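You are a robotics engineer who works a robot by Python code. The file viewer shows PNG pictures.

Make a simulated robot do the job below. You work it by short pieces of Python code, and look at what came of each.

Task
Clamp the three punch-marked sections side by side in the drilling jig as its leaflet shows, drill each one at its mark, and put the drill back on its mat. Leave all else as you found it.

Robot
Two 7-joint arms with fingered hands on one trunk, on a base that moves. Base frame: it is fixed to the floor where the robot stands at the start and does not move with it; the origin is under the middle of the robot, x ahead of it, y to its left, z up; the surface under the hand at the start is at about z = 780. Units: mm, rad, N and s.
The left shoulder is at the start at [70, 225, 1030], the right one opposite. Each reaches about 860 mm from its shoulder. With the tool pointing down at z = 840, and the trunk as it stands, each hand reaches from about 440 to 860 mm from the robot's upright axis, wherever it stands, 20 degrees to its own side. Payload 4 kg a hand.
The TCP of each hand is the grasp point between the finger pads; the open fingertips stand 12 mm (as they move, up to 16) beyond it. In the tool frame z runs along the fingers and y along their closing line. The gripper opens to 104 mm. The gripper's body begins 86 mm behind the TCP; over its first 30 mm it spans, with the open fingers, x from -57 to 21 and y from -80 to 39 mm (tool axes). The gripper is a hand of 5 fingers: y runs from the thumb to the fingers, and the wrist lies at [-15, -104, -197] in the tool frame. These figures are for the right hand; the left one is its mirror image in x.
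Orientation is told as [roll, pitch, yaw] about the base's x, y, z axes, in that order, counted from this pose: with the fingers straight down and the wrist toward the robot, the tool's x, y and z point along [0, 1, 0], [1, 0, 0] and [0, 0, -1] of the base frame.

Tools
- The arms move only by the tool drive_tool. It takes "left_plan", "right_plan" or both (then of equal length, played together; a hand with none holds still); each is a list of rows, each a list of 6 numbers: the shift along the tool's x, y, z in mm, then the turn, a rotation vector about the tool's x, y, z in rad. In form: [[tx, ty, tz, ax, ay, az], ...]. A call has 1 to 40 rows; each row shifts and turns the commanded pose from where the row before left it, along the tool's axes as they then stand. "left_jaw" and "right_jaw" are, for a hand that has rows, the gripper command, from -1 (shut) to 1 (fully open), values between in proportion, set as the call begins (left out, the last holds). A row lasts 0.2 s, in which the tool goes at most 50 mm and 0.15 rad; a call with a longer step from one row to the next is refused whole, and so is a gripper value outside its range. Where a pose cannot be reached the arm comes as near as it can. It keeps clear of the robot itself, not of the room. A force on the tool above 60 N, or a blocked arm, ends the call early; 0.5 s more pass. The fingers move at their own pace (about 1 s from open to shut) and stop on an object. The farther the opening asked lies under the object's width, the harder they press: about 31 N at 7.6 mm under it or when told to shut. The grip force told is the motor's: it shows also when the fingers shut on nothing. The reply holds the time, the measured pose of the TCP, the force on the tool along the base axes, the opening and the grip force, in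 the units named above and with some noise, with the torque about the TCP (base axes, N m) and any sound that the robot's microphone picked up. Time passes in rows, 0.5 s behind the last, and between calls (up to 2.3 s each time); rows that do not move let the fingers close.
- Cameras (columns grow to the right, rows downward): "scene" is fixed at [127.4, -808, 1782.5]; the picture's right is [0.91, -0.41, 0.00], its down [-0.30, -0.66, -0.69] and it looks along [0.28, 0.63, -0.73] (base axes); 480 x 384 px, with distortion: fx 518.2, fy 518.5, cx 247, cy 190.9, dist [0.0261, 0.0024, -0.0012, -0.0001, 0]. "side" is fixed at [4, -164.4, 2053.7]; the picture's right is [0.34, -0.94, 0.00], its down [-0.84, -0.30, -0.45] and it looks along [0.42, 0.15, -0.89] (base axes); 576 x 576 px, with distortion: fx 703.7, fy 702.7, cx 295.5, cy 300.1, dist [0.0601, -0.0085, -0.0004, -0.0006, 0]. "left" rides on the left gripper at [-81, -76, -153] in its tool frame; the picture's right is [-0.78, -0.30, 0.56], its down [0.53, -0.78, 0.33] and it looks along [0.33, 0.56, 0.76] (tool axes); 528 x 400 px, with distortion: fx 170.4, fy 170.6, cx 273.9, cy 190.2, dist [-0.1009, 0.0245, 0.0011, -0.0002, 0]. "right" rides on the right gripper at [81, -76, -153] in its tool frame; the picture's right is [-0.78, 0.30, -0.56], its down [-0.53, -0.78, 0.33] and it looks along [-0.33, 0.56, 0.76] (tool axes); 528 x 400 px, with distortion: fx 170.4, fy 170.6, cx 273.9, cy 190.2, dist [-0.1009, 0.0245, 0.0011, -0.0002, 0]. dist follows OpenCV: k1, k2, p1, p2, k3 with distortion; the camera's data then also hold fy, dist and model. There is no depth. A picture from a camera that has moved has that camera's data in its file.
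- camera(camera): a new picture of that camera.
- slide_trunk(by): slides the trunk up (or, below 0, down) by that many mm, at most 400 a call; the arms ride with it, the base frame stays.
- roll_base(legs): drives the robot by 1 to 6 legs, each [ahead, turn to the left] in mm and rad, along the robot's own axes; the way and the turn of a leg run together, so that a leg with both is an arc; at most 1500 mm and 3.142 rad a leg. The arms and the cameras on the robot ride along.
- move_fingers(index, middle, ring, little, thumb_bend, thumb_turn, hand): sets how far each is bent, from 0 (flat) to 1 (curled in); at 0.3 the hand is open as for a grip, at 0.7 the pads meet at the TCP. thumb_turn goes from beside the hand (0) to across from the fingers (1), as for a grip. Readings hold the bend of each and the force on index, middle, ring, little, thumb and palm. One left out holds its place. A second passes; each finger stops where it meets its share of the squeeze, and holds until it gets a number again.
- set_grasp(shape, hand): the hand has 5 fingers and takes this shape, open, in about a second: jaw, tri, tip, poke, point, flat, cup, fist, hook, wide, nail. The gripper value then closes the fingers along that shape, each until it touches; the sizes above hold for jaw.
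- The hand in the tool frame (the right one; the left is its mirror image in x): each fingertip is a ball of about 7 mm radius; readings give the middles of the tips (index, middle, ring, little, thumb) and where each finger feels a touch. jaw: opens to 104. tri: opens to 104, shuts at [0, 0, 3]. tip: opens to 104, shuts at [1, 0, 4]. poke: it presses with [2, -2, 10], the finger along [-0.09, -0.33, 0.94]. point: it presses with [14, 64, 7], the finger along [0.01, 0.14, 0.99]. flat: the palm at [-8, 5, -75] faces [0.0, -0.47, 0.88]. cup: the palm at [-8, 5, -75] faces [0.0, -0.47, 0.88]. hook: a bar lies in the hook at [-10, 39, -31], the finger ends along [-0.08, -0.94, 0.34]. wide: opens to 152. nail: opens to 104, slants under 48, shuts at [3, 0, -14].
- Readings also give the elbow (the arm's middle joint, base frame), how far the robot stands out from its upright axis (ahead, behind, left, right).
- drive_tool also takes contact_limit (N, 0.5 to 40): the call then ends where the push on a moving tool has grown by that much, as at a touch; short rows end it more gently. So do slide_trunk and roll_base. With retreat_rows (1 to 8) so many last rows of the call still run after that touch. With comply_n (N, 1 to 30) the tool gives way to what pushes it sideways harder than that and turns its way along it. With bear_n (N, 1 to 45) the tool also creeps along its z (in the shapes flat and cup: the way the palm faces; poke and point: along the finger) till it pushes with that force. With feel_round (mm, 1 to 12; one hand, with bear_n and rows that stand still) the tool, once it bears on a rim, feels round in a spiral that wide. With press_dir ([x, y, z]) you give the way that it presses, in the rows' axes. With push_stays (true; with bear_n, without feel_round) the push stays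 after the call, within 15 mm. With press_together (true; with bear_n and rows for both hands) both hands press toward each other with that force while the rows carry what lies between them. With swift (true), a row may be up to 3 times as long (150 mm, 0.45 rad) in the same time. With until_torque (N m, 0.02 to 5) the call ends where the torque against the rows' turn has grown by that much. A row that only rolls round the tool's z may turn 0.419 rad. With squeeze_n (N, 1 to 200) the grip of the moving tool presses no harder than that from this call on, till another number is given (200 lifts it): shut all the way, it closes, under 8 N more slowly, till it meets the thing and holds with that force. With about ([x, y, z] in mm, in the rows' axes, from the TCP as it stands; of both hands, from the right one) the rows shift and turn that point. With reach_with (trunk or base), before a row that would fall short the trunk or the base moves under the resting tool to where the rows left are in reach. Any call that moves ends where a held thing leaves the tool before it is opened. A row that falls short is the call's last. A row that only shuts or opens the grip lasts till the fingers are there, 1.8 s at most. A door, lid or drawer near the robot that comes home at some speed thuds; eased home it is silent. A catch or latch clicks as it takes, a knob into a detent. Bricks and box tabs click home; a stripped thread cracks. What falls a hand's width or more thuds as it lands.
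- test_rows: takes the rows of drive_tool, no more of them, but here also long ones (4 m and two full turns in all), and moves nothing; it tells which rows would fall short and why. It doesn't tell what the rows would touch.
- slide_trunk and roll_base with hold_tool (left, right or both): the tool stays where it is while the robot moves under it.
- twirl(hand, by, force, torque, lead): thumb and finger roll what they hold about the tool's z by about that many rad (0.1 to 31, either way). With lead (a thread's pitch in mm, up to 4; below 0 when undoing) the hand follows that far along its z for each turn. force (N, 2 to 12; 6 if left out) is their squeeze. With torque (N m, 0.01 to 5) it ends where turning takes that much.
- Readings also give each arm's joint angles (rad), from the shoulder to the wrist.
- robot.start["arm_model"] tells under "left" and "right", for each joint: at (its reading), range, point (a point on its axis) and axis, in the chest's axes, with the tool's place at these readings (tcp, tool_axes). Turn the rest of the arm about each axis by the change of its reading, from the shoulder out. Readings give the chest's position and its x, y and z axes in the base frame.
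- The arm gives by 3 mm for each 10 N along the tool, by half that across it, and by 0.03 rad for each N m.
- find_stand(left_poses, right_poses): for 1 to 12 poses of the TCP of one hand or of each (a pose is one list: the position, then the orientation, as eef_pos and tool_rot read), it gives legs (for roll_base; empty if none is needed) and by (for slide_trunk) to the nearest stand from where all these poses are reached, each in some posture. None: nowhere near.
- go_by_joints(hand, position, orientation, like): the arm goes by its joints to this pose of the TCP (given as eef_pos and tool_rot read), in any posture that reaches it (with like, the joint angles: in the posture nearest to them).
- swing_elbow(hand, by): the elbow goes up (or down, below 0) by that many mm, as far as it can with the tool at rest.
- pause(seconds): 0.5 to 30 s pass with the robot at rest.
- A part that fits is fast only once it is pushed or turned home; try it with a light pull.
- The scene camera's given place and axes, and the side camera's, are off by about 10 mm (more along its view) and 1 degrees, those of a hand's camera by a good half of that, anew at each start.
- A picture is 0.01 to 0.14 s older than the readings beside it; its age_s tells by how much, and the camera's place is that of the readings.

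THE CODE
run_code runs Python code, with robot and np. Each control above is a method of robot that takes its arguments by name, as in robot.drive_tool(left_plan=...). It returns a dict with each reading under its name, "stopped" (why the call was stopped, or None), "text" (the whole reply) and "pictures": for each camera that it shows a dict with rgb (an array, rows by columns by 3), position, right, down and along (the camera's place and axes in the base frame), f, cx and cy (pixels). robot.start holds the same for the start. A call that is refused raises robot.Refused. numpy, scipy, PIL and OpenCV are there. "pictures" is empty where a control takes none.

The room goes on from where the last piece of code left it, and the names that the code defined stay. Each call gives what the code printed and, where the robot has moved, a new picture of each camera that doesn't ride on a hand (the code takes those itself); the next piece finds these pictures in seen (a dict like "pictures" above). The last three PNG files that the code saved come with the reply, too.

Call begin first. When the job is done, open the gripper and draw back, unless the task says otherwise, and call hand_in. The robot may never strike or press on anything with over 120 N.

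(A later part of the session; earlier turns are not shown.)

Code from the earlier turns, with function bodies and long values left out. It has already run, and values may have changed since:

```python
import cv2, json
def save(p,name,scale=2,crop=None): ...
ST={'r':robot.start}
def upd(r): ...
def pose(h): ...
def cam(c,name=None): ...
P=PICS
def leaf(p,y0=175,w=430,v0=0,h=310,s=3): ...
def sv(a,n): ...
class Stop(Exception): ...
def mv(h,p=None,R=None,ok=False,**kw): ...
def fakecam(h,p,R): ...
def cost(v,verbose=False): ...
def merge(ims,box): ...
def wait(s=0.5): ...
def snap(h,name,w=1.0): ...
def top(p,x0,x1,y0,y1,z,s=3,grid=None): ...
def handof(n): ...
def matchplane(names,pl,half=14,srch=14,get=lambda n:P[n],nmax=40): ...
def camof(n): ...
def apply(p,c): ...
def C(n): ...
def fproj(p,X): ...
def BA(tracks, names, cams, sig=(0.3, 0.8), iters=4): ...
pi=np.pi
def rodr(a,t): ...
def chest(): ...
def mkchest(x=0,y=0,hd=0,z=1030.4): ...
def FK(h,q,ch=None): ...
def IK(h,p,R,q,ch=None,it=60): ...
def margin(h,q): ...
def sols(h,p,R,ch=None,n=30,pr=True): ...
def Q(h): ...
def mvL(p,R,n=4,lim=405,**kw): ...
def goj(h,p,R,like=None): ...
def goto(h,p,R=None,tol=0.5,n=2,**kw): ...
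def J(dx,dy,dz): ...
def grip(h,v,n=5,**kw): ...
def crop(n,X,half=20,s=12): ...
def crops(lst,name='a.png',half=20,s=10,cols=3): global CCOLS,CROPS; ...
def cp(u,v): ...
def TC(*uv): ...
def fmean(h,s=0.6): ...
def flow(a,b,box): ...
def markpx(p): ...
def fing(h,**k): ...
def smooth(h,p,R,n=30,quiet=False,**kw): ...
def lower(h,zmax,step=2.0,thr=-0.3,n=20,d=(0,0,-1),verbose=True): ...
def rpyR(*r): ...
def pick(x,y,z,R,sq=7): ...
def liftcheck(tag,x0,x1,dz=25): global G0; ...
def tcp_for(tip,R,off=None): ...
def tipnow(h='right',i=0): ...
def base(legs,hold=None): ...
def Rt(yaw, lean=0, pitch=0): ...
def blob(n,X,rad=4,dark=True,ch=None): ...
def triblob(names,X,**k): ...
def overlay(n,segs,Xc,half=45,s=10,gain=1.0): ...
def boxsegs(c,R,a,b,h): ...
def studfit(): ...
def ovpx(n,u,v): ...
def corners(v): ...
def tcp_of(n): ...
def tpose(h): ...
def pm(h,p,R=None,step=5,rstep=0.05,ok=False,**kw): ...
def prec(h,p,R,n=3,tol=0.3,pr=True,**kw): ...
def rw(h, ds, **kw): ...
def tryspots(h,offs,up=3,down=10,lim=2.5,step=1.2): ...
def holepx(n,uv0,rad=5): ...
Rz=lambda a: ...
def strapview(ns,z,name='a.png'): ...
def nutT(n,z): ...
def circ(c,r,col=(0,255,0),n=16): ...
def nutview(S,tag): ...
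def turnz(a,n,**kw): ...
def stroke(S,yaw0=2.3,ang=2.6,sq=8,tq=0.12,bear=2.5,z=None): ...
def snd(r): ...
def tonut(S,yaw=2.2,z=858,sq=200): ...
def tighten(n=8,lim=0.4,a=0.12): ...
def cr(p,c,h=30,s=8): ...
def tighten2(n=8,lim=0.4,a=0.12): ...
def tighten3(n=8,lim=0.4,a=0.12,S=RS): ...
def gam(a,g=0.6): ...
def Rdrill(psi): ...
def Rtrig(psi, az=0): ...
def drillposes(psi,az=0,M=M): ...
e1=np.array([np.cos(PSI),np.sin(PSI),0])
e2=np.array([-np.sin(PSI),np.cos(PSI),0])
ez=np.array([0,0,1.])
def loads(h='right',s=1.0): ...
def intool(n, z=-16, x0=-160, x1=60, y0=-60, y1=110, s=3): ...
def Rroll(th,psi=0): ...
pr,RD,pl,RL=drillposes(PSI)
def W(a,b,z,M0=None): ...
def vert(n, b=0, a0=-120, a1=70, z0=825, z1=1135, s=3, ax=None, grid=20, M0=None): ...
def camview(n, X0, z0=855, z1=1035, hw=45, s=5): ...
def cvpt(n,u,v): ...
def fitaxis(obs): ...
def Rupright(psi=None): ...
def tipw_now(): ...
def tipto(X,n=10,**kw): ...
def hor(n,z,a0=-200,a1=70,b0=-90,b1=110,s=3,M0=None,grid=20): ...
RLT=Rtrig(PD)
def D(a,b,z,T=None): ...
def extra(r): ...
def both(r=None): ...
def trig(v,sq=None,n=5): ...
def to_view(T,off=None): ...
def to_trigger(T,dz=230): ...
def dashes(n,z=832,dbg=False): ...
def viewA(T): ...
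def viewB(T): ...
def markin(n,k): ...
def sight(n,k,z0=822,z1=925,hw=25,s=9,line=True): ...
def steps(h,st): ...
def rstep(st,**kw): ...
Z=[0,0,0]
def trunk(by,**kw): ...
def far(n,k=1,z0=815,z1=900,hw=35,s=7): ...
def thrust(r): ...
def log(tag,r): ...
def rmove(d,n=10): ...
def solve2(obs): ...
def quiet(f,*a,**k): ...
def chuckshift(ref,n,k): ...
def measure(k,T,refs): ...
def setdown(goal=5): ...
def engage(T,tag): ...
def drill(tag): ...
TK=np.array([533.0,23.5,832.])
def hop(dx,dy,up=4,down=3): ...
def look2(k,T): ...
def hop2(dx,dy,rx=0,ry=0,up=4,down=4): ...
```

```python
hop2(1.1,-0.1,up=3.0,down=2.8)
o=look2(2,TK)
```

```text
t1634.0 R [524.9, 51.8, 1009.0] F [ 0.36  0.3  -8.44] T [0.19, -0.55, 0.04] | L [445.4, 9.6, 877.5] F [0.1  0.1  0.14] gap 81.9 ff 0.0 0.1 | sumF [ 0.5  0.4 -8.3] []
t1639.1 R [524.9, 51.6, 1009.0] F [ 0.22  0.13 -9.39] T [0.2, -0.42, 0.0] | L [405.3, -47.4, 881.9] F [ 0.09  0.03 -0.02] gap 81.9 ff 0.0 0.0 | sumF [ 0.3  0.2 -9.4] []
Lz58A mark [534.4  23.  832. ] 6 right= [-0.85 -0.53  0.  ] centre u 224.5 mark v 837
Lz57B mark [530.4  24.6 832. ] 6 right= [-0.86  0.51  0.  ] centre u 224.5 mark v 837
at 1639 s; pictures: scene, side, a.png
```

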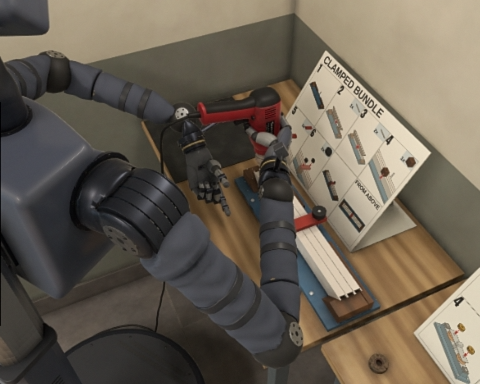

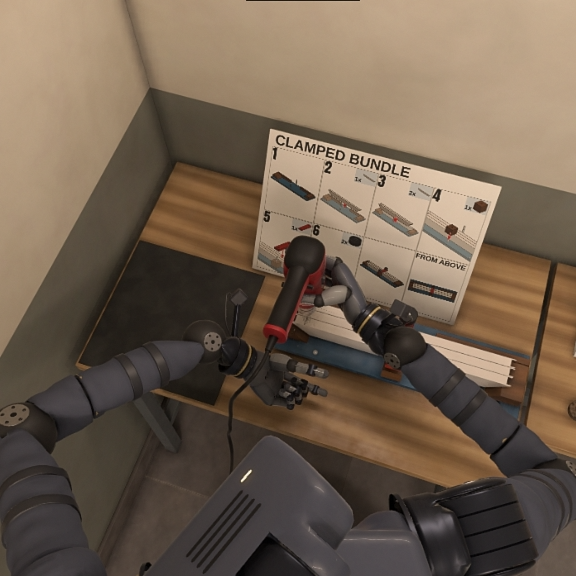

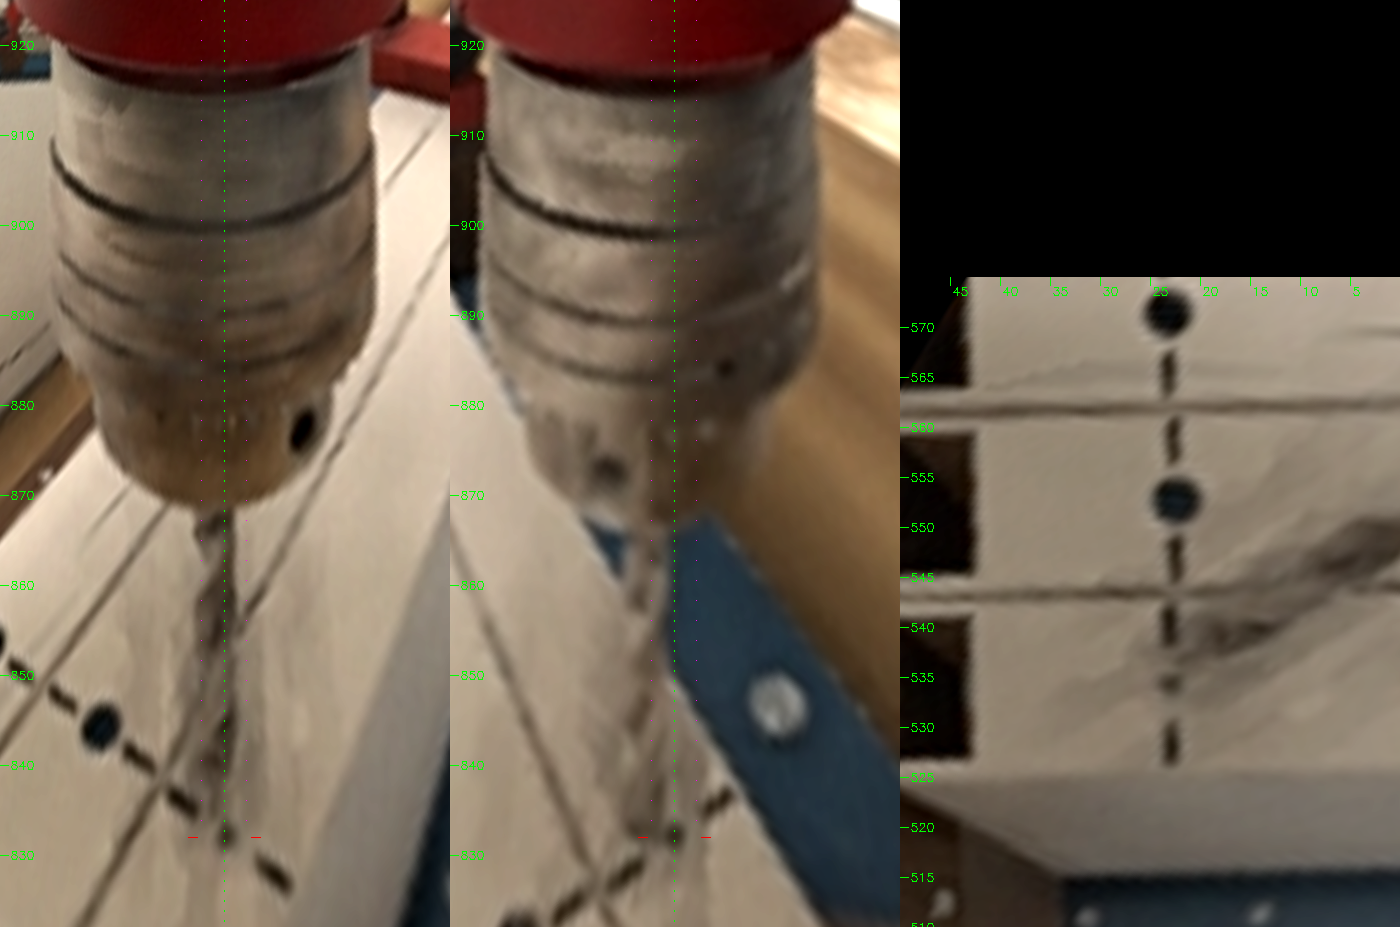

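```python
def bitshift(ref,n,k):
    a=cv2.cvtColor(quiet(sight,ref,k,line=False),cv2.COLOR_RGB2GRAY).astype(np.float32); b=cv2.cvtColor(quiet(sight,n,k,line=False),cv2.COLOR_RGB2GRAY).astype(np.float32)
    hp=lambda x:cv2.GaussianBlur(x,(0,0),3)-cv2.GaussianBlur(x,(0,0),15)
    a=hp(a);b=hp(b); t=a[400:640,130:310]; m=cv2.matchTemplate(b[320:720,80:360],t,cv2.TM_CCOEFF_NORMED); _,sc,_,(u,v)=cv2.minMaxLoc(m)
    return u+80-130,v+320-400,sc
refs={'A':('Lz58A',214),'B':('Lz57B',196)}
for n,k in [('Lz55A','A'),('Lz54A','A'),('Lz51A','A'),('Lz50A','A'),('Lz56B','B'),('Lz53B','B'),('Lz52B','B'),('Lz49B','B')]:
    print(n,refs[k][1]+bitshift(refs[k][0],n,2)[0],refs[k][1]+chuckshift(refs[k][0],n,2)[0])
t0=tipw_now(); print(t0)
rstep([[0,0,1.5]]*2+[[-0.8,0.5,0]]*2+[Z]*4); print(tipw_now()-t0)
d,ns=measure(2,TK,refs); print('pred',tipw_now()[:2]-t0[:2]+[2.5,-1.9])
sv(np.hstack([sight(n,2) for n in sorted(ns,key=lambda s:s[-1])]),'a.png')
```

```text
Lz55A 242 245
Lz54A 244 245
Lz51A 202 204
Lz50A 231 231
Lz56B 238 236
Lz53B 230 229
Lz52B 216 220
Lz49B 179 217
[533.073  35.057 839.108]
t1641.2 R [524.5, 53.0, 1011.8] F [ -0.35   0.1  -13.31] T [0.3, -0.3, -0.01] | L [405.6, -47.4, 881.8] F [-0.13 -0.29 -0.28] gap 81.9 ff 0.0 0.0 | sumF [ -0.5  -0.2 -13.6] []
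[-0.745  1.305  2.793]
Lz59A u 219 dv -8 sc 0.90
Lz60B u 220 dv -27 sc 0.87
offset [0.66 0.1 ]
pred [ 1.3   -0.351]
Lz59A mark [534.3  23.  832. ] 6 right= [-0.85 -0.52  0.  ] centre u 224.5 mark v 837
Lz60B mark [532.1  23.6 832. ] 5 right= [-0.84  0.54  0.  ] centre u 224.5 mark v 837
at 1647 s; pictures: scene, side, a.png
```

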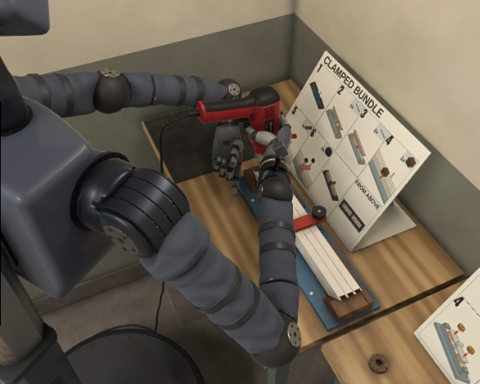

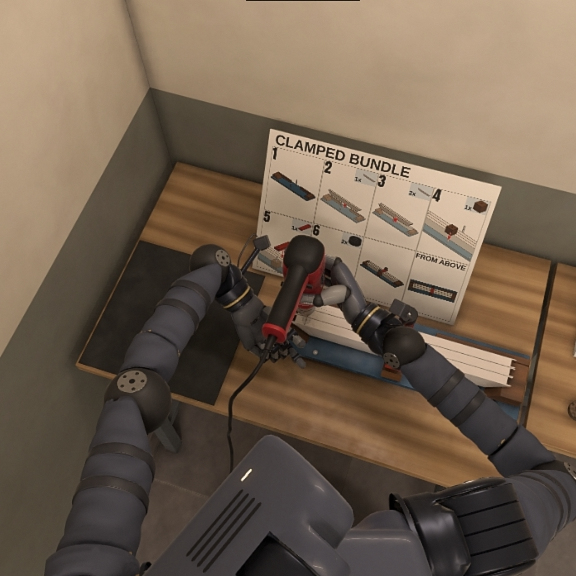

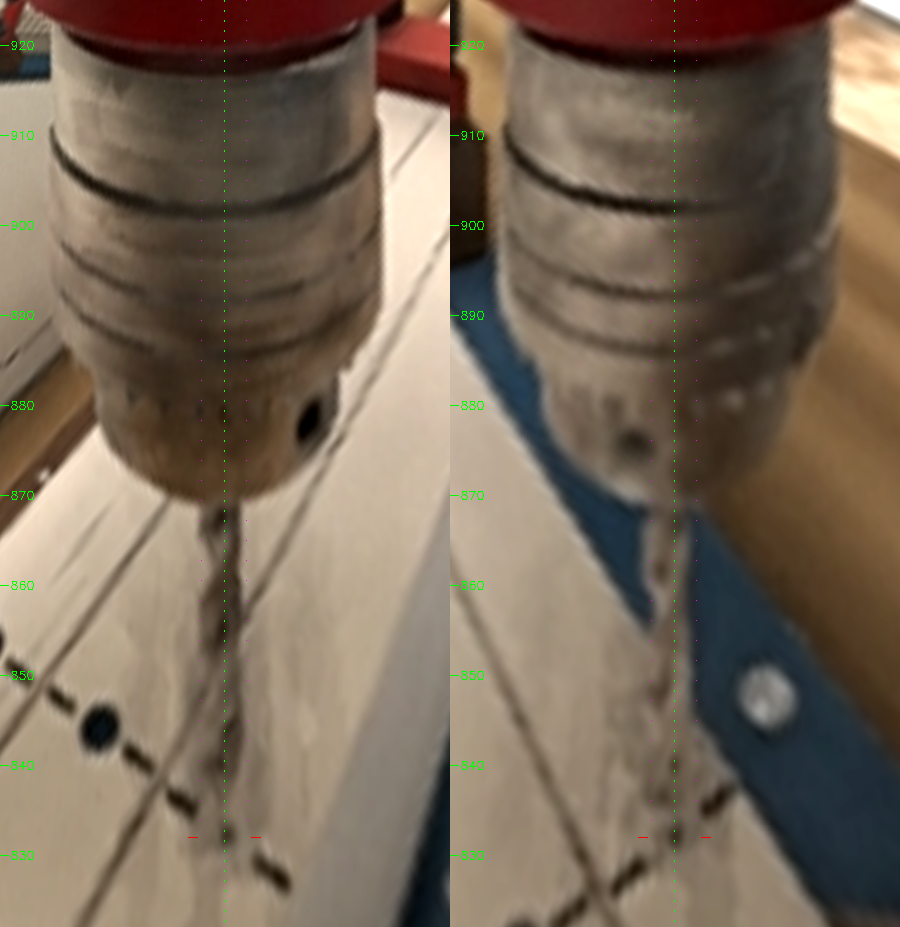

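```python
pd=[float(x) for x in pose('right')[1].T@np.array([0,0,-1.])]
r=upd(robot.drive_tool(right_plan=[[0]*6]*6,bear_n=4,press_dir=pd)); both(r); print(extra(r))
r=upd(robot.pause(seconds=0.6)); both(r)
o=look2(2,TK)
```

```text
t1648.2 R [523.5, 52.4, 1007.8] F [ 0.29  0.45 -9.69] T [0.25, -0.45, 0.02] | L [447.1, 7.6, 880.3] F [ 0.21  0.17 -0.07] gap 81.9 ff 0.1 0.0 | sumF [ 0.5  0.6 -9.8] []
[]
t1648.8 R [523.4, 52.3, 1007.7] F [ 0.4   0.31 -6.56] T [0.26, -0.41, 0.0] | L [447.0, 7.6, 880.4] F [0.21 0.04 0.04] gap 81.9 ff 0.1 0.0 | sumF [ 0.6  0.4 -6.5] []
t1653.9 R [523.1, 52.4, 1007.8] F [-0.06  0.66 -5.8 ] T [0.23, -0.33, -0.02] | L [406.4, -47.7, 879.3] F [ 0.31 -0.25  0.05] gap 81.9 ff 0.0 0.1 | sumF [ 0.2  0.4 -5.8] []
Lz62A mark [533.9  24.1 832. ] 6 right= [-0.85 -0.52  0.  ] centre u 224.5 mark v 837
Lz61B mark [530.6  23.3 832. ] 6 right= [-0.84  0.54  0.  ] centre u 224.5 mark v 837
at 1654 s; pictures: scene, side, a.png
```

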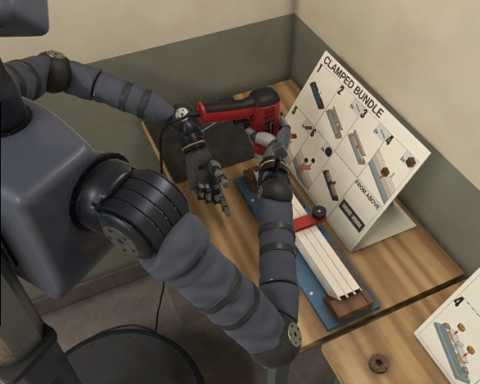

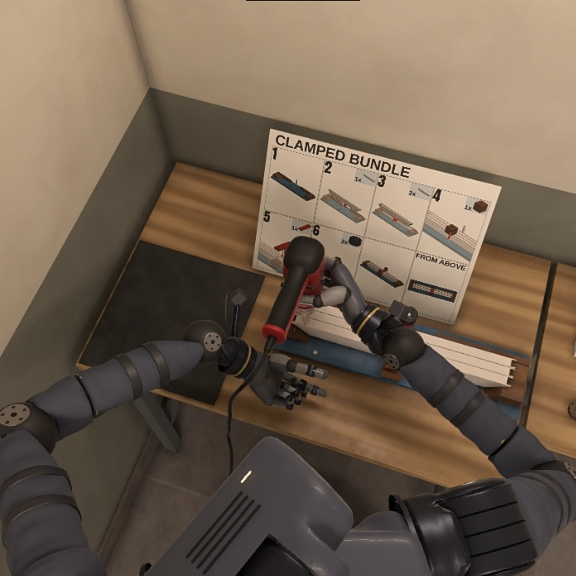

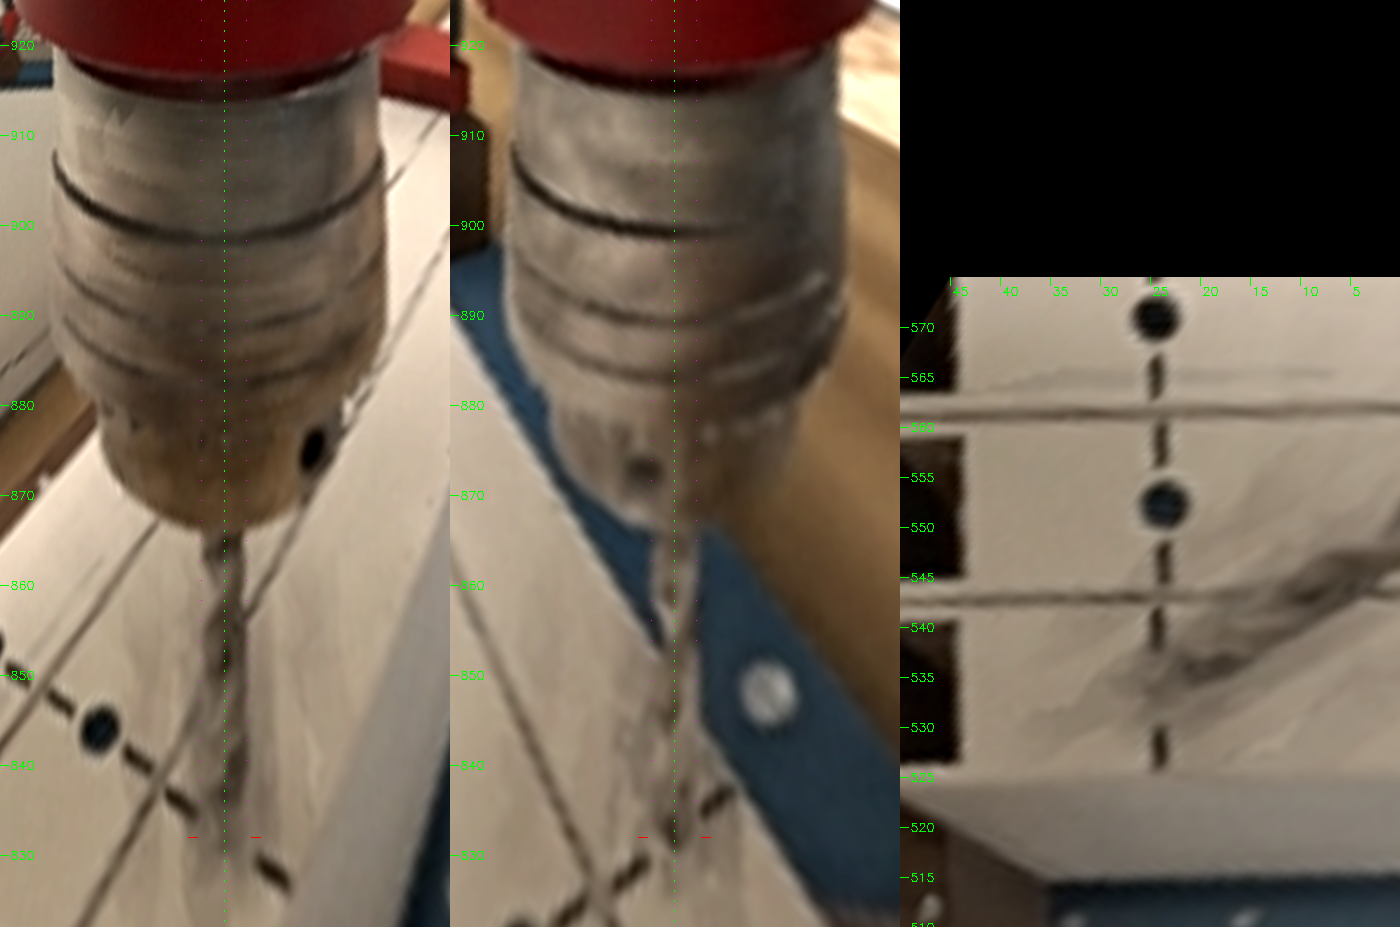

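```python
cam('side','sl1')
sv(np.hstack([hor('sb3',1095,M0=np.array([553.2,23.3,0]),b0=-60,b1=80),hor('sl1',1069.5,M0=TK,b0=-60,b1=80)]),'b.png')
Teff=TK+2*e1+5.5*e2
smooth('left',np.r_[D(-100,42,0,Teff)[:2],930],RLT,n=10,quiet=True); print(ST['r']['left_elbow'])
smooth('left',D(-64,42,231,Teff),RLT,n=14,quiet=True,contact_limit=4); print(ST['r']['left_elbow']); wait(0.5); both()
snap('left','Ll1',0); snap('right','Rl1',0)
sv(np.hstack([vert(n,b=15,M0=TK,a0=-130,a1=20,z0=975,z1=1125,s=4) for n in ('Ll1','Rl1')]),'a.png')
```

```text
[105.3, 333.3, 1114.5]
[130.1, 328.4, 1178.1]
t1663.3 R [523.1, 52.5, 1007.9] F [ 0.03  0.71 -5.7 ] T [0.25, -0.35, -0.01] | L [467.9, 65.3, 1063.1] F [ 0.01 -0.14  0.16] gap 81.9 ff 0.0 0.1 | sumF [ 0.   0.6 -5.5] []
at 1663 s; pictures: scene, side, b.png, a.png
```

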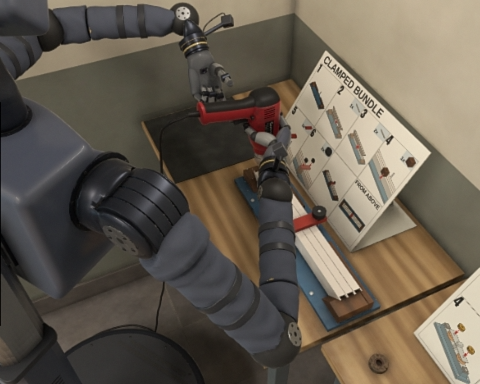

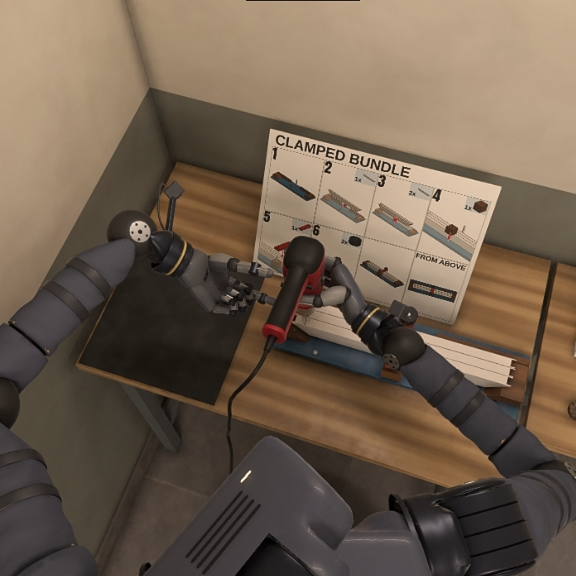

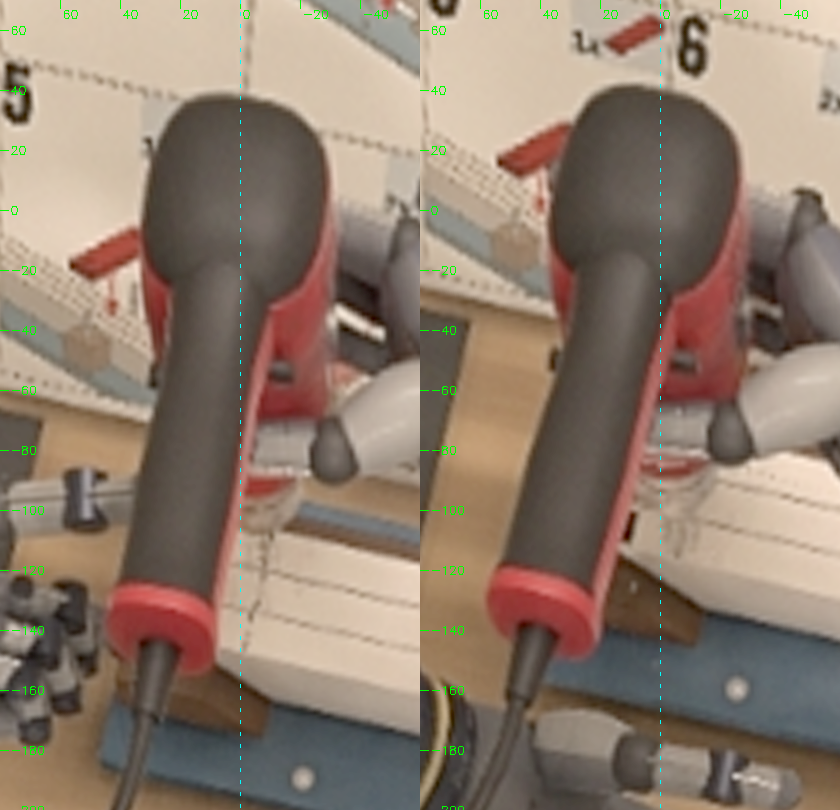

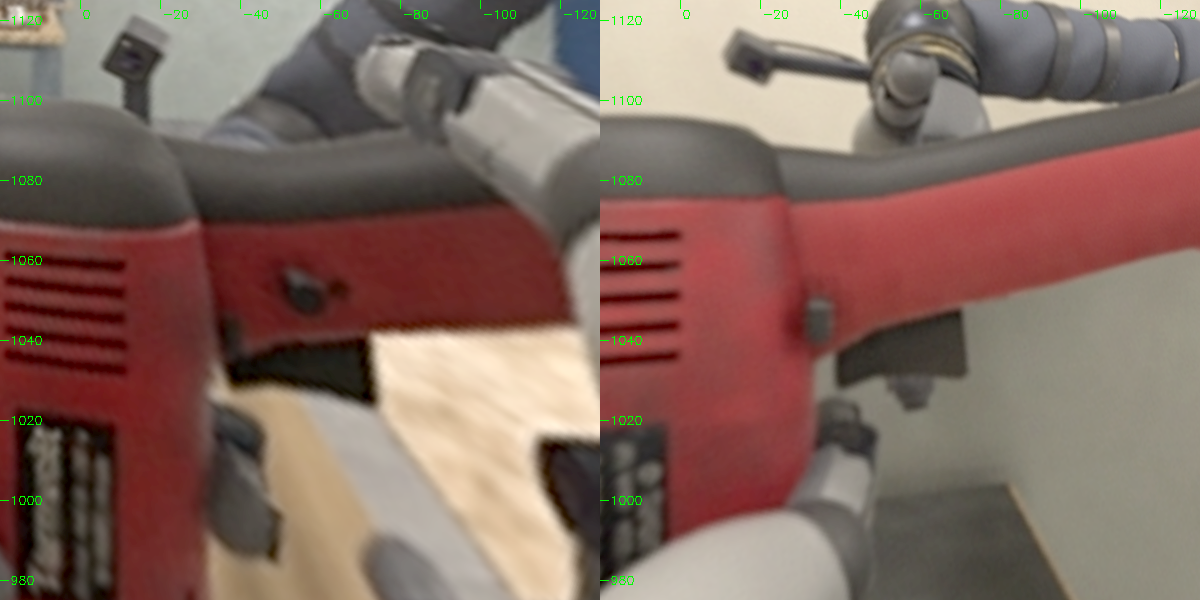

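```python
Teff=TK+1.5*e1+8.3*e2
smooth('left',D(-62,3,231,Teff),RLT,n=8,contact_limit=3,quiet=True); wait(0.5); both()
r=trig(0.25,3); r=trig(-1,2,n=8); print(r['left_fingertips'][0],r['left_fingertips'][4],r.get('left_touch'))
snap('left','Ll2',0); snap('right','Rl2',0); cam('side','sl2')
sv(np.hstack([far('Ll2',2),cv2.resize(vert('Rl2',b=19,M0=TK,a0=-130,a1=20,z0=975,z1=1125,s=4),(595,595)),cv2.resize(hor('sl2',1092,a0=-130,a1=20,b0=-50,b1=100,s=4,M0=TK),(595,595))]),'a.png')
```

```text
t1666.1 R [523.2, 52.3, 1007.7] F [-0.32  0.37 -5.93] T [0.25, -0.3, 0.0] | L [470.5, 29.6, 1065.8] F [-0.11 -0.3  -0.2 ] gap 81.9 ff 0.0 0.0 | sumF [-0.4  0.1 -6.1] []
t1668.0 R [523.6, 52.5, 1007.7] F [-0.35  0.83 -5.94] T [0.21, -0.29, -0.02] | L [470.2, 29.1, 1063.8] F [ 0.18 -0.27 -1.16] gap 64.2 ff 2.5 0.1 | sumF [-0.2  0.6 -7.1] []
t1670.9 R [523.2, 52.5, 1007.7] F [-0.11  0.83 -5.85] T [0.25, -0.32, -0.03] | L [471.2, 29.9, 1064.6] F [ 0.3   0.09 -0.17] gap 59.3 ff 1.4 1.1 | sumF [ 0.2  0.9 -6. ] []
[0.5, 41.4, 4.2] [-0.3, -30.6, 3.3] [[0.1, 35.7, 3.8], None, None, None, [2.7, -25.2, 1.7]]
at 1671 s; pictures: scene, side, a.png
```

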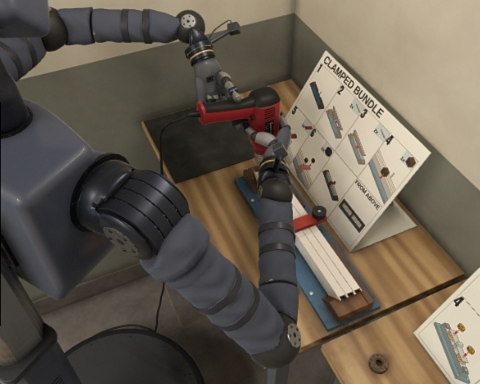

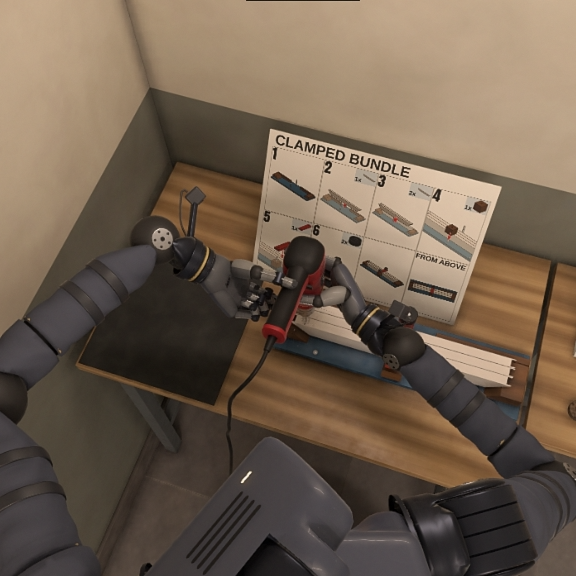

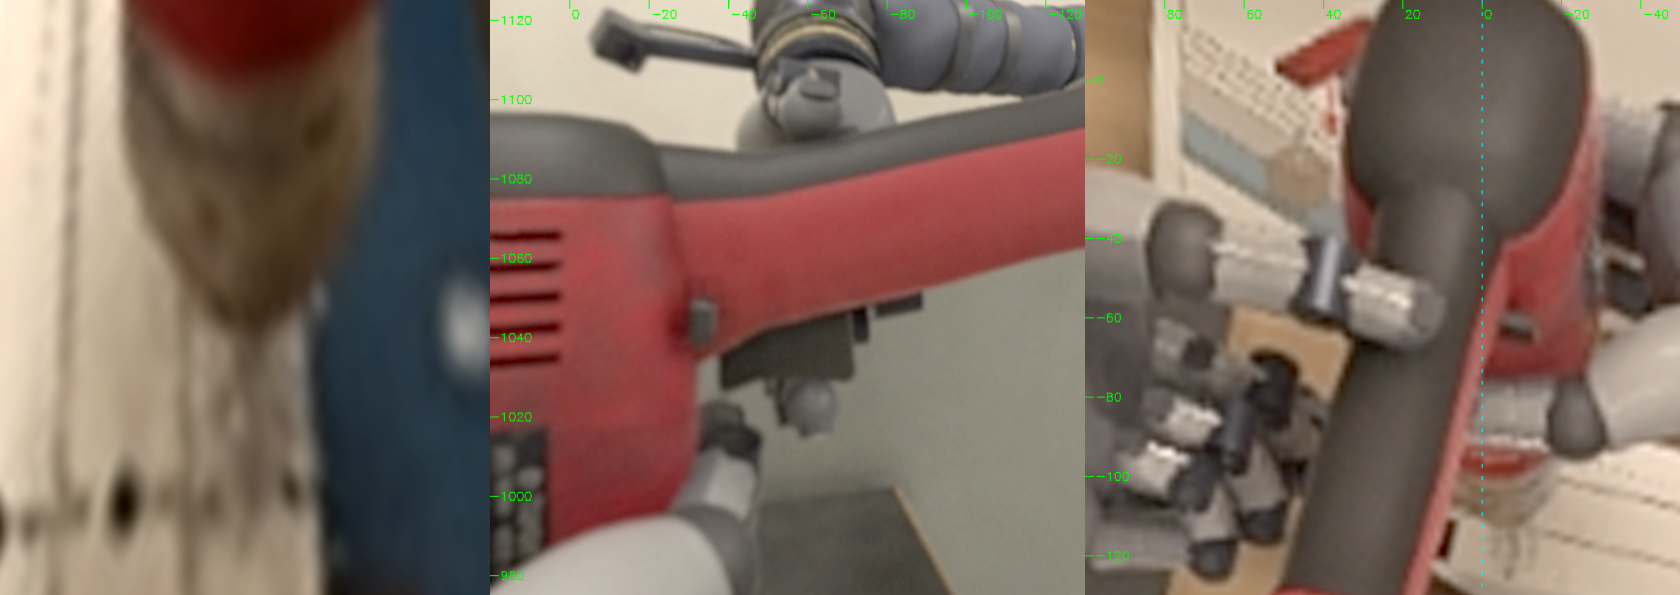

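```python
ok=drill('l3')
if ok:
    T=np.r_[Teff[:2],850]; to_view(T); snap('left','Ll4'); both(); loads()
    sv(gam(top(C('Ll4'),515,590,-5,70,832,10,grid=5),0.9),'b.png'); save(P['Ll4'],'a.png',2)
```

```text
t1672.4 R [522.5, 53.1, 1008.9] F [-0.17  1.31 -6.67] T [0.23, -0.31, -0.01] | L [469.5, 29.0, 1065.9] F [-0.37 -0.24  2.41] gap 46.0 ff 11.6 14.3 | sumF [-0.5  1.1 -4.3] ['heard: click']
on t1672.4 Rz 1008.9 Lz 1065.9 thrust 9.0 lat 1.2 Rxy [522.5, 53.1] RF [-0.2, 1.7, -7.3] RT [0.23, -0.31, -0.01] LF [-0.9, -0.2, 3.4] gap 46.0 ['heard: click']
wait t1673.5 Rz 1008.9 Lz 1065.8 thrust 9.3 lat 1.5 Rxy [522.6, 53.1] RF [-0.5, 1.3, -7.1] RT [0.27, -0.36, 0.02] LF [-0.8, -1.1, 2.5] gap 46.0 []
fed 1 t1675.1 Rz 1008.6 Lz 1065.4 thrust 13.7 lat 0.4 Rxy [522.2, 53.3] RF [0.3, 0.6, -3.6] RT [0.17, -0.47, 0.07] LF [0.6, 0.9, 4.8] gap 45.6 []
fed 2 t1676.6 Rz 1004.9 Lz 1062.3 thrust 0.4 lat 1.1 Rxy [524.3, 53.6] RF [-1.8, 1.3, -14.5] RT [0.31, -0.23, -0.03] LF [0.4, 0.0, 2.0] gap 47.6 []
fed 3 t1678.2 Rz 1004.5 Lz 1060.9 thrust 0.1 lat 1.4 Rxy [525.0, 52.9] RF [-1.4, 2.0, -15.0] RT [0.39, -0.25, -0.06] LF [-0.1, -1.1, 2.7] gap 47.0 []
fed 4 t1679.7 Rz 1002.7 Lz 1061.0 thrust 0.0 lat 1.9 Rxy [524.2, 53.0] RF [-2.2, 1.2, -14.5] RT [0.34, -0.18, -0.07] LF [1.9, -0.5, 0.4] gap 46.9 []
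fed 5 t1681.2 Rz 1002.1 Lz 1059.3 thrust -0.1 lat 0.6 Rxy [524.1, 53.5] RF [0.3, 0.4, -15.2] RT [0.35, -0.28, -0.02] LF [-1.1, 0.4, 1.8] gap 46.8 []
fed 6 t1682.8 Rz 1001.4 Lz 1059.2 thrust 0.3 lat 0.7 Rxy [523.4, 54.8] RF [-2.5, 1.6, -14.1] RT [0.31, -0.32, -0.1] LF [1.0, -0.6, 1.4] gap 47.0 []
fed 7 t1684.3 Rz 999.1 Lz 1057.4 thrust -0.1 lat 1.2 Rxy [523.9, 53.0] RF [-2.4, 1.4, -15.0] RT [0.44, -0.36, -0.07] LF [1.2, 0.2, 2.0] gap 46.7 []
fed 8 t1685.8 Rz 998.4 Lz 1057.0 thrust -0.2 lat 1.3 Rxy [524.0, 53.4] RF [-2.6, 1.2, -14.0] RT [0.36, -0.22, -0.12] LF [-0.1, 0.1, 0.7] gap 46.7 []
peak 13.740000000000002 through True depth 9.300000000000068
up t1686.9 Rz 1002.1 Lz 1059.2 thrust 0.5 lat 1.0 Rxy [525.1, 52.9] RF [-1.8, 1.6, -14.3] RT [0.43, -0.29, -0.04] LF [1.2, -0.8, 1.5] gap 46.7 []
up t1687.8 Rz 1006.6 Lz 1063.3 thrust 0.3 lat 1.3 Rxy [524.3, 54.1] RF [-1.0, 1.5, -14.5] RT [0.38, -0.34, -0.12] LF [1.8, -0.5, 1.5] gap 46.7 []
up t1688.8 Rz 1010.6 Lz 1067.2 thrust 0.7 lat 1.0 Rxy [524.7, 53.4] RF [-1.1, 0.1, -13.3] RT [0.26, -0.39, -0.04] LF [0.2, -0.5, 0.7] gap 47.3 []
up t1689.8 Rz 1017.0 Lz 1072.9 thrust 0.1 lat 1.3 Rxy [524.2, 53.1] RF [-0.4, 1.1, -14.3] RT [0.28, -0.39, -0.04] LF [-0.5, -0.1, 1.1] gap 47.3 []
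up t1690.7 Rz 1024.6 Lz 1081.5 thrust -2.0 lat 1.4 Rxy [524.7, 52.2] RF [0.4, 0.2, -15.4] RT [0.33, -0.4, -0.03] LF [-0.1, -1.6, 0.1] gap 47.3 []
t1692.4 R [523.8, 51.9, 1024.9] F [  0.43   0.07 -12.97] T [0.29, -0.31, -0.01] | L [472.0, 29.5, 1081.4] F [-0.48 -0.35 -0.19] gap 54.4 ff 4.3 2.7 | sumF [ -0.   -0.3 -13.2] []
off t1692.4 Rz 1024.9 Lz 1081.4 thrust 0.1 lat 0.3 Rxy [523.8, 51.9] RF [-0.5, 0.3, -11.6] RT [0.29, -0.31, -0.01] LF [-0.4, -0.7, -1.7] gap 54.4 []
[106.6, 325.4, 1120.8]
[129.1, 296.4, 1091.4]
t1705.6 R [523.8, 51.8, 1024.7] F [ -0.16   0.35 -13.15] T [0.33, -0.35, -0.03] | L [424.1, -29.9, 882.4] F [-0.2  -0.15 -0.31] gap 85.5 ff 0.0 0.1 | sumF [ -0.4   0.2 -13.5] []
right [523.8, 51.8, 1024.7] [1.663, 0.033, 0.259] Fm [-0.17, 0.17, -13.32] T [0.29, -0.32, 0.0] ff [15.9, 9.0, 0.0, 7.2, 30.7, 0.0] [[8.3, 36.5, -33.9], [-12.2, 38.5, -16.2], None, [-45.2, 32.9, -40.2], [-0.4, -32.4, -24.6]] []
at 1707 s; pictures: scene, side, b.png, a.png
```

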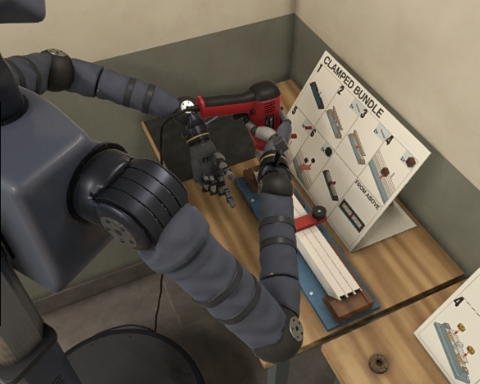

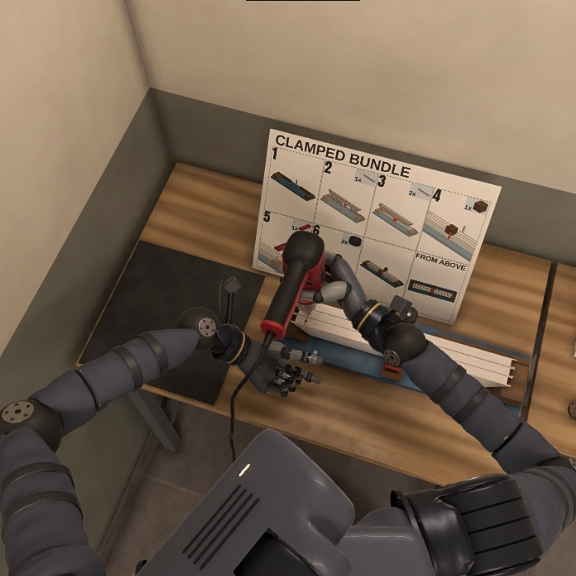

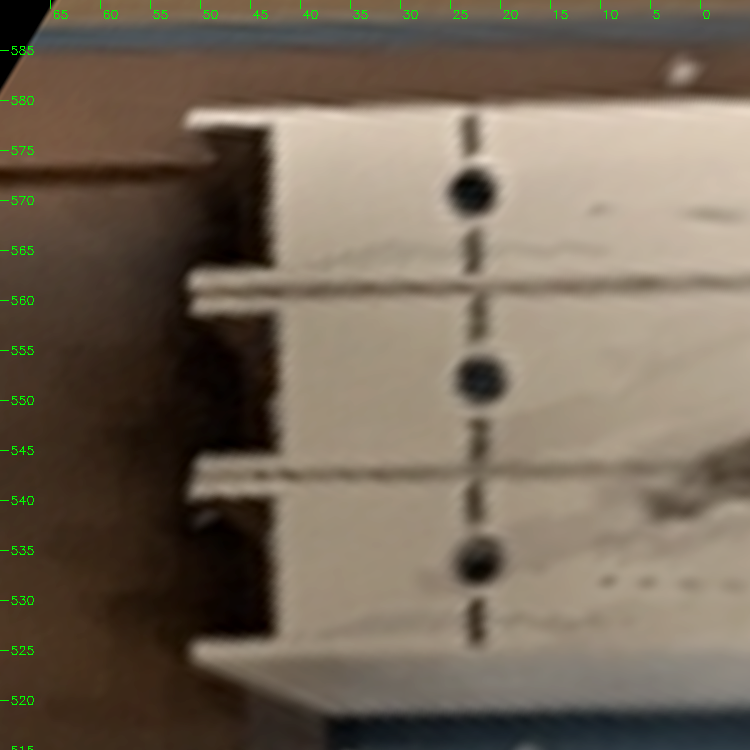

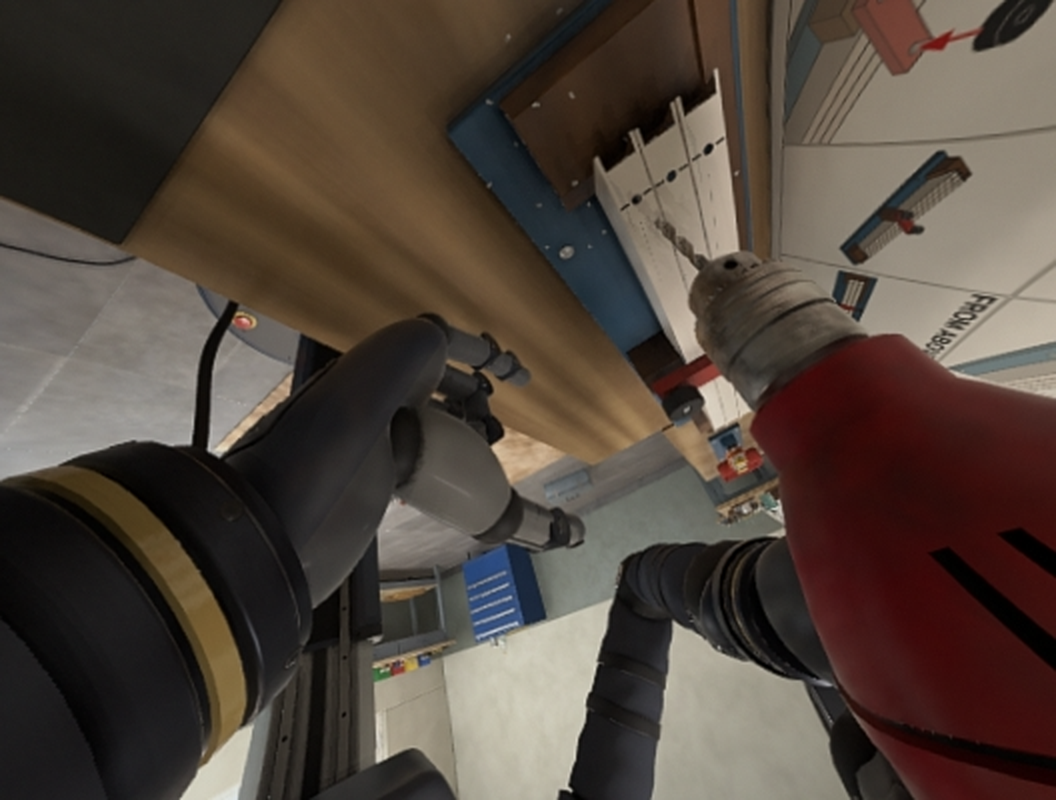

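```python
tn,Rn=pose('right'); TIPN=Rn.T@(np.array([533.5,23.5,849.])-tn); AXN=Rn.T@ez; UPN=Rn.T@np.array([1,-0.005,0]); print(TIPN,AXN,UPN)
smooth('left',np.r_[D(-100,42,0,Teff)[:2],930],RLT,n=10,quiet=True); print(ST['r']['left_elbow'])
smooth('left',np.r_[D(-64,45,0,Teff)[:2],1090],RLT,n=12,quiet=True,contact_limit=4); print(ST['r']['left_elbow'])
smooth('left',np.r_[D(-50,45,0,Teff)[:2],1260],RLT,n=12,quiet=True); print(ST['r']['left_elbow'])
smooth('left',(490,-100,1440),RL,n=14); print(ST['r']['left_elbow'],ST['r']['chest position'])
smooth('right',(524,60,1045),None,n=8); loads()
smooth('right',(525,200,1045),Rroll(pi/2,0.2),n=20); loads(); print(ST['r']['right_elbow'],Q('right'))
```

```text
[-172.041    7.924  -45.876] [ 0.995 -0.033  0.092] [ 0.056  0.965 -0.257]
[106.0, 327.7, 1117.4]
[127.5, 331.3, 1201.2]
[145.6, 312.0, 1290.0]
left t 1723.5 pos [489.7, -101.1, 1438.9] rot [1.189, 1.568, 3.006] F [-0.3, -0.2, -0.1] T [0.0, 0.03, 0.0] gap 85.5 gf 0.0 ff [0.0, 0.1, 0.0, 0.0, 0.1, 0.0]
  > right_touch: [[8.0, 36.8, -34.0], [-12.2, 39.2, -16.4], -, [-46.3, 32.7, -40.0], [0.1, -33.5, -24.5]]
[175.6, 204.7, 1403.4] [-0.6, -155.3, 1229.1]
right t 1725.6 pos [524.9, 60.8, 1045.1] rot [1.66, 0.033, 0.257] F [0.2, -0.3, -15.0] T [0.32, -0.47, -0.01] gap 56.4 gf 30.8 ff [14.8, 8.7, 1.5, 9.3, 32.4, 0.0]
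  > right_touch: [[7.2, 36.5, -34.0], [-12.0, 39.1, -16.8], [-27.1, 38.5, -19.6], [-45.5, 33.4, -38.8], [0.5, -33.8, -25.0]]
right [525.0, 60.7, 1045.1] [1.662, 0.036, 0.256] Fm [-0.15, -0.05, -14.13] T [0.34, -0.44, -0.02] ff [15.4, 9.1, 2.0, 7.7, 31.9, 0.1] [[7.8, 37.2, -33.8], [-11.8, 38.5, -17.6], [-26.8, 38.6, -18.9], [-46.5, 33.5, -40.0], [0.2, -34.4, -24.9]] []
right t 1731.0 pos [524.6, 201.0, 1044.7] rot [1.578, -0.002, 0.206] F [0.1, 0.6, -13.9] T [0.3, -0.42, 0.04] gap 56.3 gf 31.1 ff [15.7, 9.0, 0.2, 9.1, 32.2, 0.0]
  > right_touch: [[7.7, 36.7, -34.8], [-11.8, 38.8, -17.0], -, [-46.2, 33.0, -40.3], [0.0, -34.6, -25.9]]
right [524.8, 200.8, 1044.8] [1.578, -0.002, 0.206] Fm [-0.34, -0.07, -13.58] T [0.26, -0.42, -0.02] ff [15.4, 9.4, 1.4, 7.7, 32.4, 0.1] [[8.3, 36.8, -34.1], [-11.8, 39.6, -16.7], [-26.9, 39.4, -18.9], [-46.2, 33.1, -39.4], [0.1, -34.2, -26.3]] []
[305.9, -264.9, 926.3] [ 0.332  0.136 -0.382  1.728  0.508 -0.414  1.349]
at 1732 s; pictures: scene, side
```

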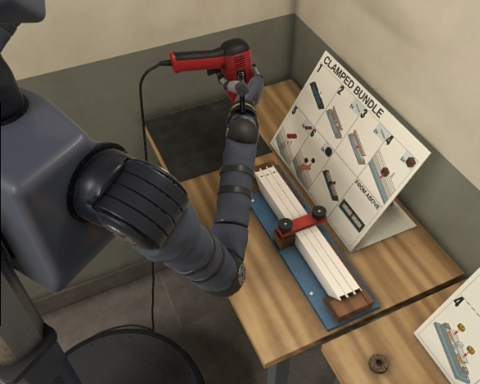

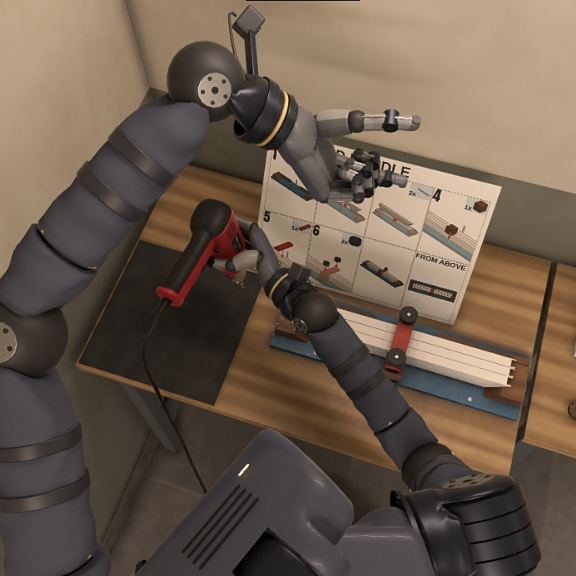

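```python
r=upd(robot.swing_elbow(hand='right',by=60)); print(r['right_elbow'],Q('right'),r['stopped'])
smooth('right',(525,228,1020),Rroll(1.3,0.1),n=14); loads(); print(ST['r']['right_elbow'],Q('right'))
smooth('right',(525,250,985),Rroll(1.0),n=14); loads(); print(ST['r']['right_elbow'],Q('right'))
r=upd(robot.slide_trunk(by=-70,hold_tool='right')); print(r['chest position'],r['right_elbow'],r['left_elbow'],r['left_eef_pos'],Q('right'),r['stopped'])
base([[90,0]],'right'); loads(); print(Q('right'))
```

```text
[395.3, -314.0, 977.5] [ 0.546  0.447 -0.792  1.728 -0.195 -0.351  2.435] None
right t 1737.7 pos [526.0, 229.8, 1022.3] rot [1.304, 0.001, 0.097] F [-0.4, -0.4, -13.8] T [0.22, -0.37, 0.02] gap 56.3 gf 31.1 ff [15.8, 9.0, 0.0, 8.8, 32.4, 0.1]
  > right_touch: [[8.5, 36.7, -34.0], [-12.3, 39.0, -16.6], -, [-46.3, 32.9, -39.1], [0.3, -34.4, -26.3]]
right [526.4, 229.3, 1022.7] [1.304, 0.001, 0.097] Fm [-0.16, -0.26, -13.07] T [0.25, -0.33, 0.05] ff [15.9, 9.0, 1.1, 7.9, 32.4, 0.0] [[8.1, 37.0, -33.8], [-11.1, 39.5, -16.8], [-27.2, 38.7, -19.2], [-45.4, 32.6, -40.2], [0.0, -34.5, -25.7]] []
[430.6, -282.8, 1006.8] [ 0.73   0.422 -0.977  1.723 -0.105 -0.717  2.344]
right t 1742.8 pos [525.6, 248.6, 986.1] rot [1.001, 0.0, -0.002] F [-0.3, -0.2, -13.0] T [0.15, -0.35, 0.05] gap 56.3 gf 30.7 ff [15.9, 9.4, 0.2, 8.2, 32.7, 0.1]
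  > right_touch: [[7.5, 37.5, -34.5], [-12.0, 39.4, -16.9], [-27.1, 39.8, -19.0], [-46.4, 32.7, -40.0], [-0.6, -34.3, -26.6]]
right [525.9, 248.4, 986.0] [1.001, 0.0, -0.002] Fm [0.16, -0.03, -12.91] T [0.16, -0.32, -0.03] ff [15.9, 8.7, 0.0, 8.7, 32.5, 0.0] [[8.0, 38.3, -34.1], [-11.5, 39.4, -16.9], None, [-44.8, 32.7, -36.7], [0.4, -34.2, -25.7]] []
[435.3, -230.2, 1026.6] [ 0.862  0.309 -1.089  1.632  0.016 -1.052  2.196]
[-0.9, -153.5, 1160.1] [450.9, -220.2, 985.0] [173.8, 204.4, 1336.7] [490.2, -100.5, 1370.1] [ 0.97   0.309 -1.047  1.709  0.14  -1.182  2.135] None
[69.6, -103.0, 0.598] [70.0, -106.2, 1159.3] Lelbow [244.1, 253.2, 1334.5] Relbow [514.9, -194.7, 962.3] [559.9, -52.3, 1368.3] [521.6, 246.3, 987.7]
right [521.6, 246.4, 987.7] [1.001, 0.0, -0.004] Fm [-0.04, -0.13, -13.53] T [0.14, -0.37, 0.03] ff [15.5, 9.5, 0.0, 9.1, 33.6, 0.0] [[7.7, 37.1, -34.5], [-11.9, 39.0, -17.3], None, [-46.8, 33.4, -38.6], [-0.3, -34.3, -26.3]] []
[ 0.874  0.365 -1.086  2.032  0.045 -1.407  2.21 ]
at 1750 s; pictures: scene, side
```

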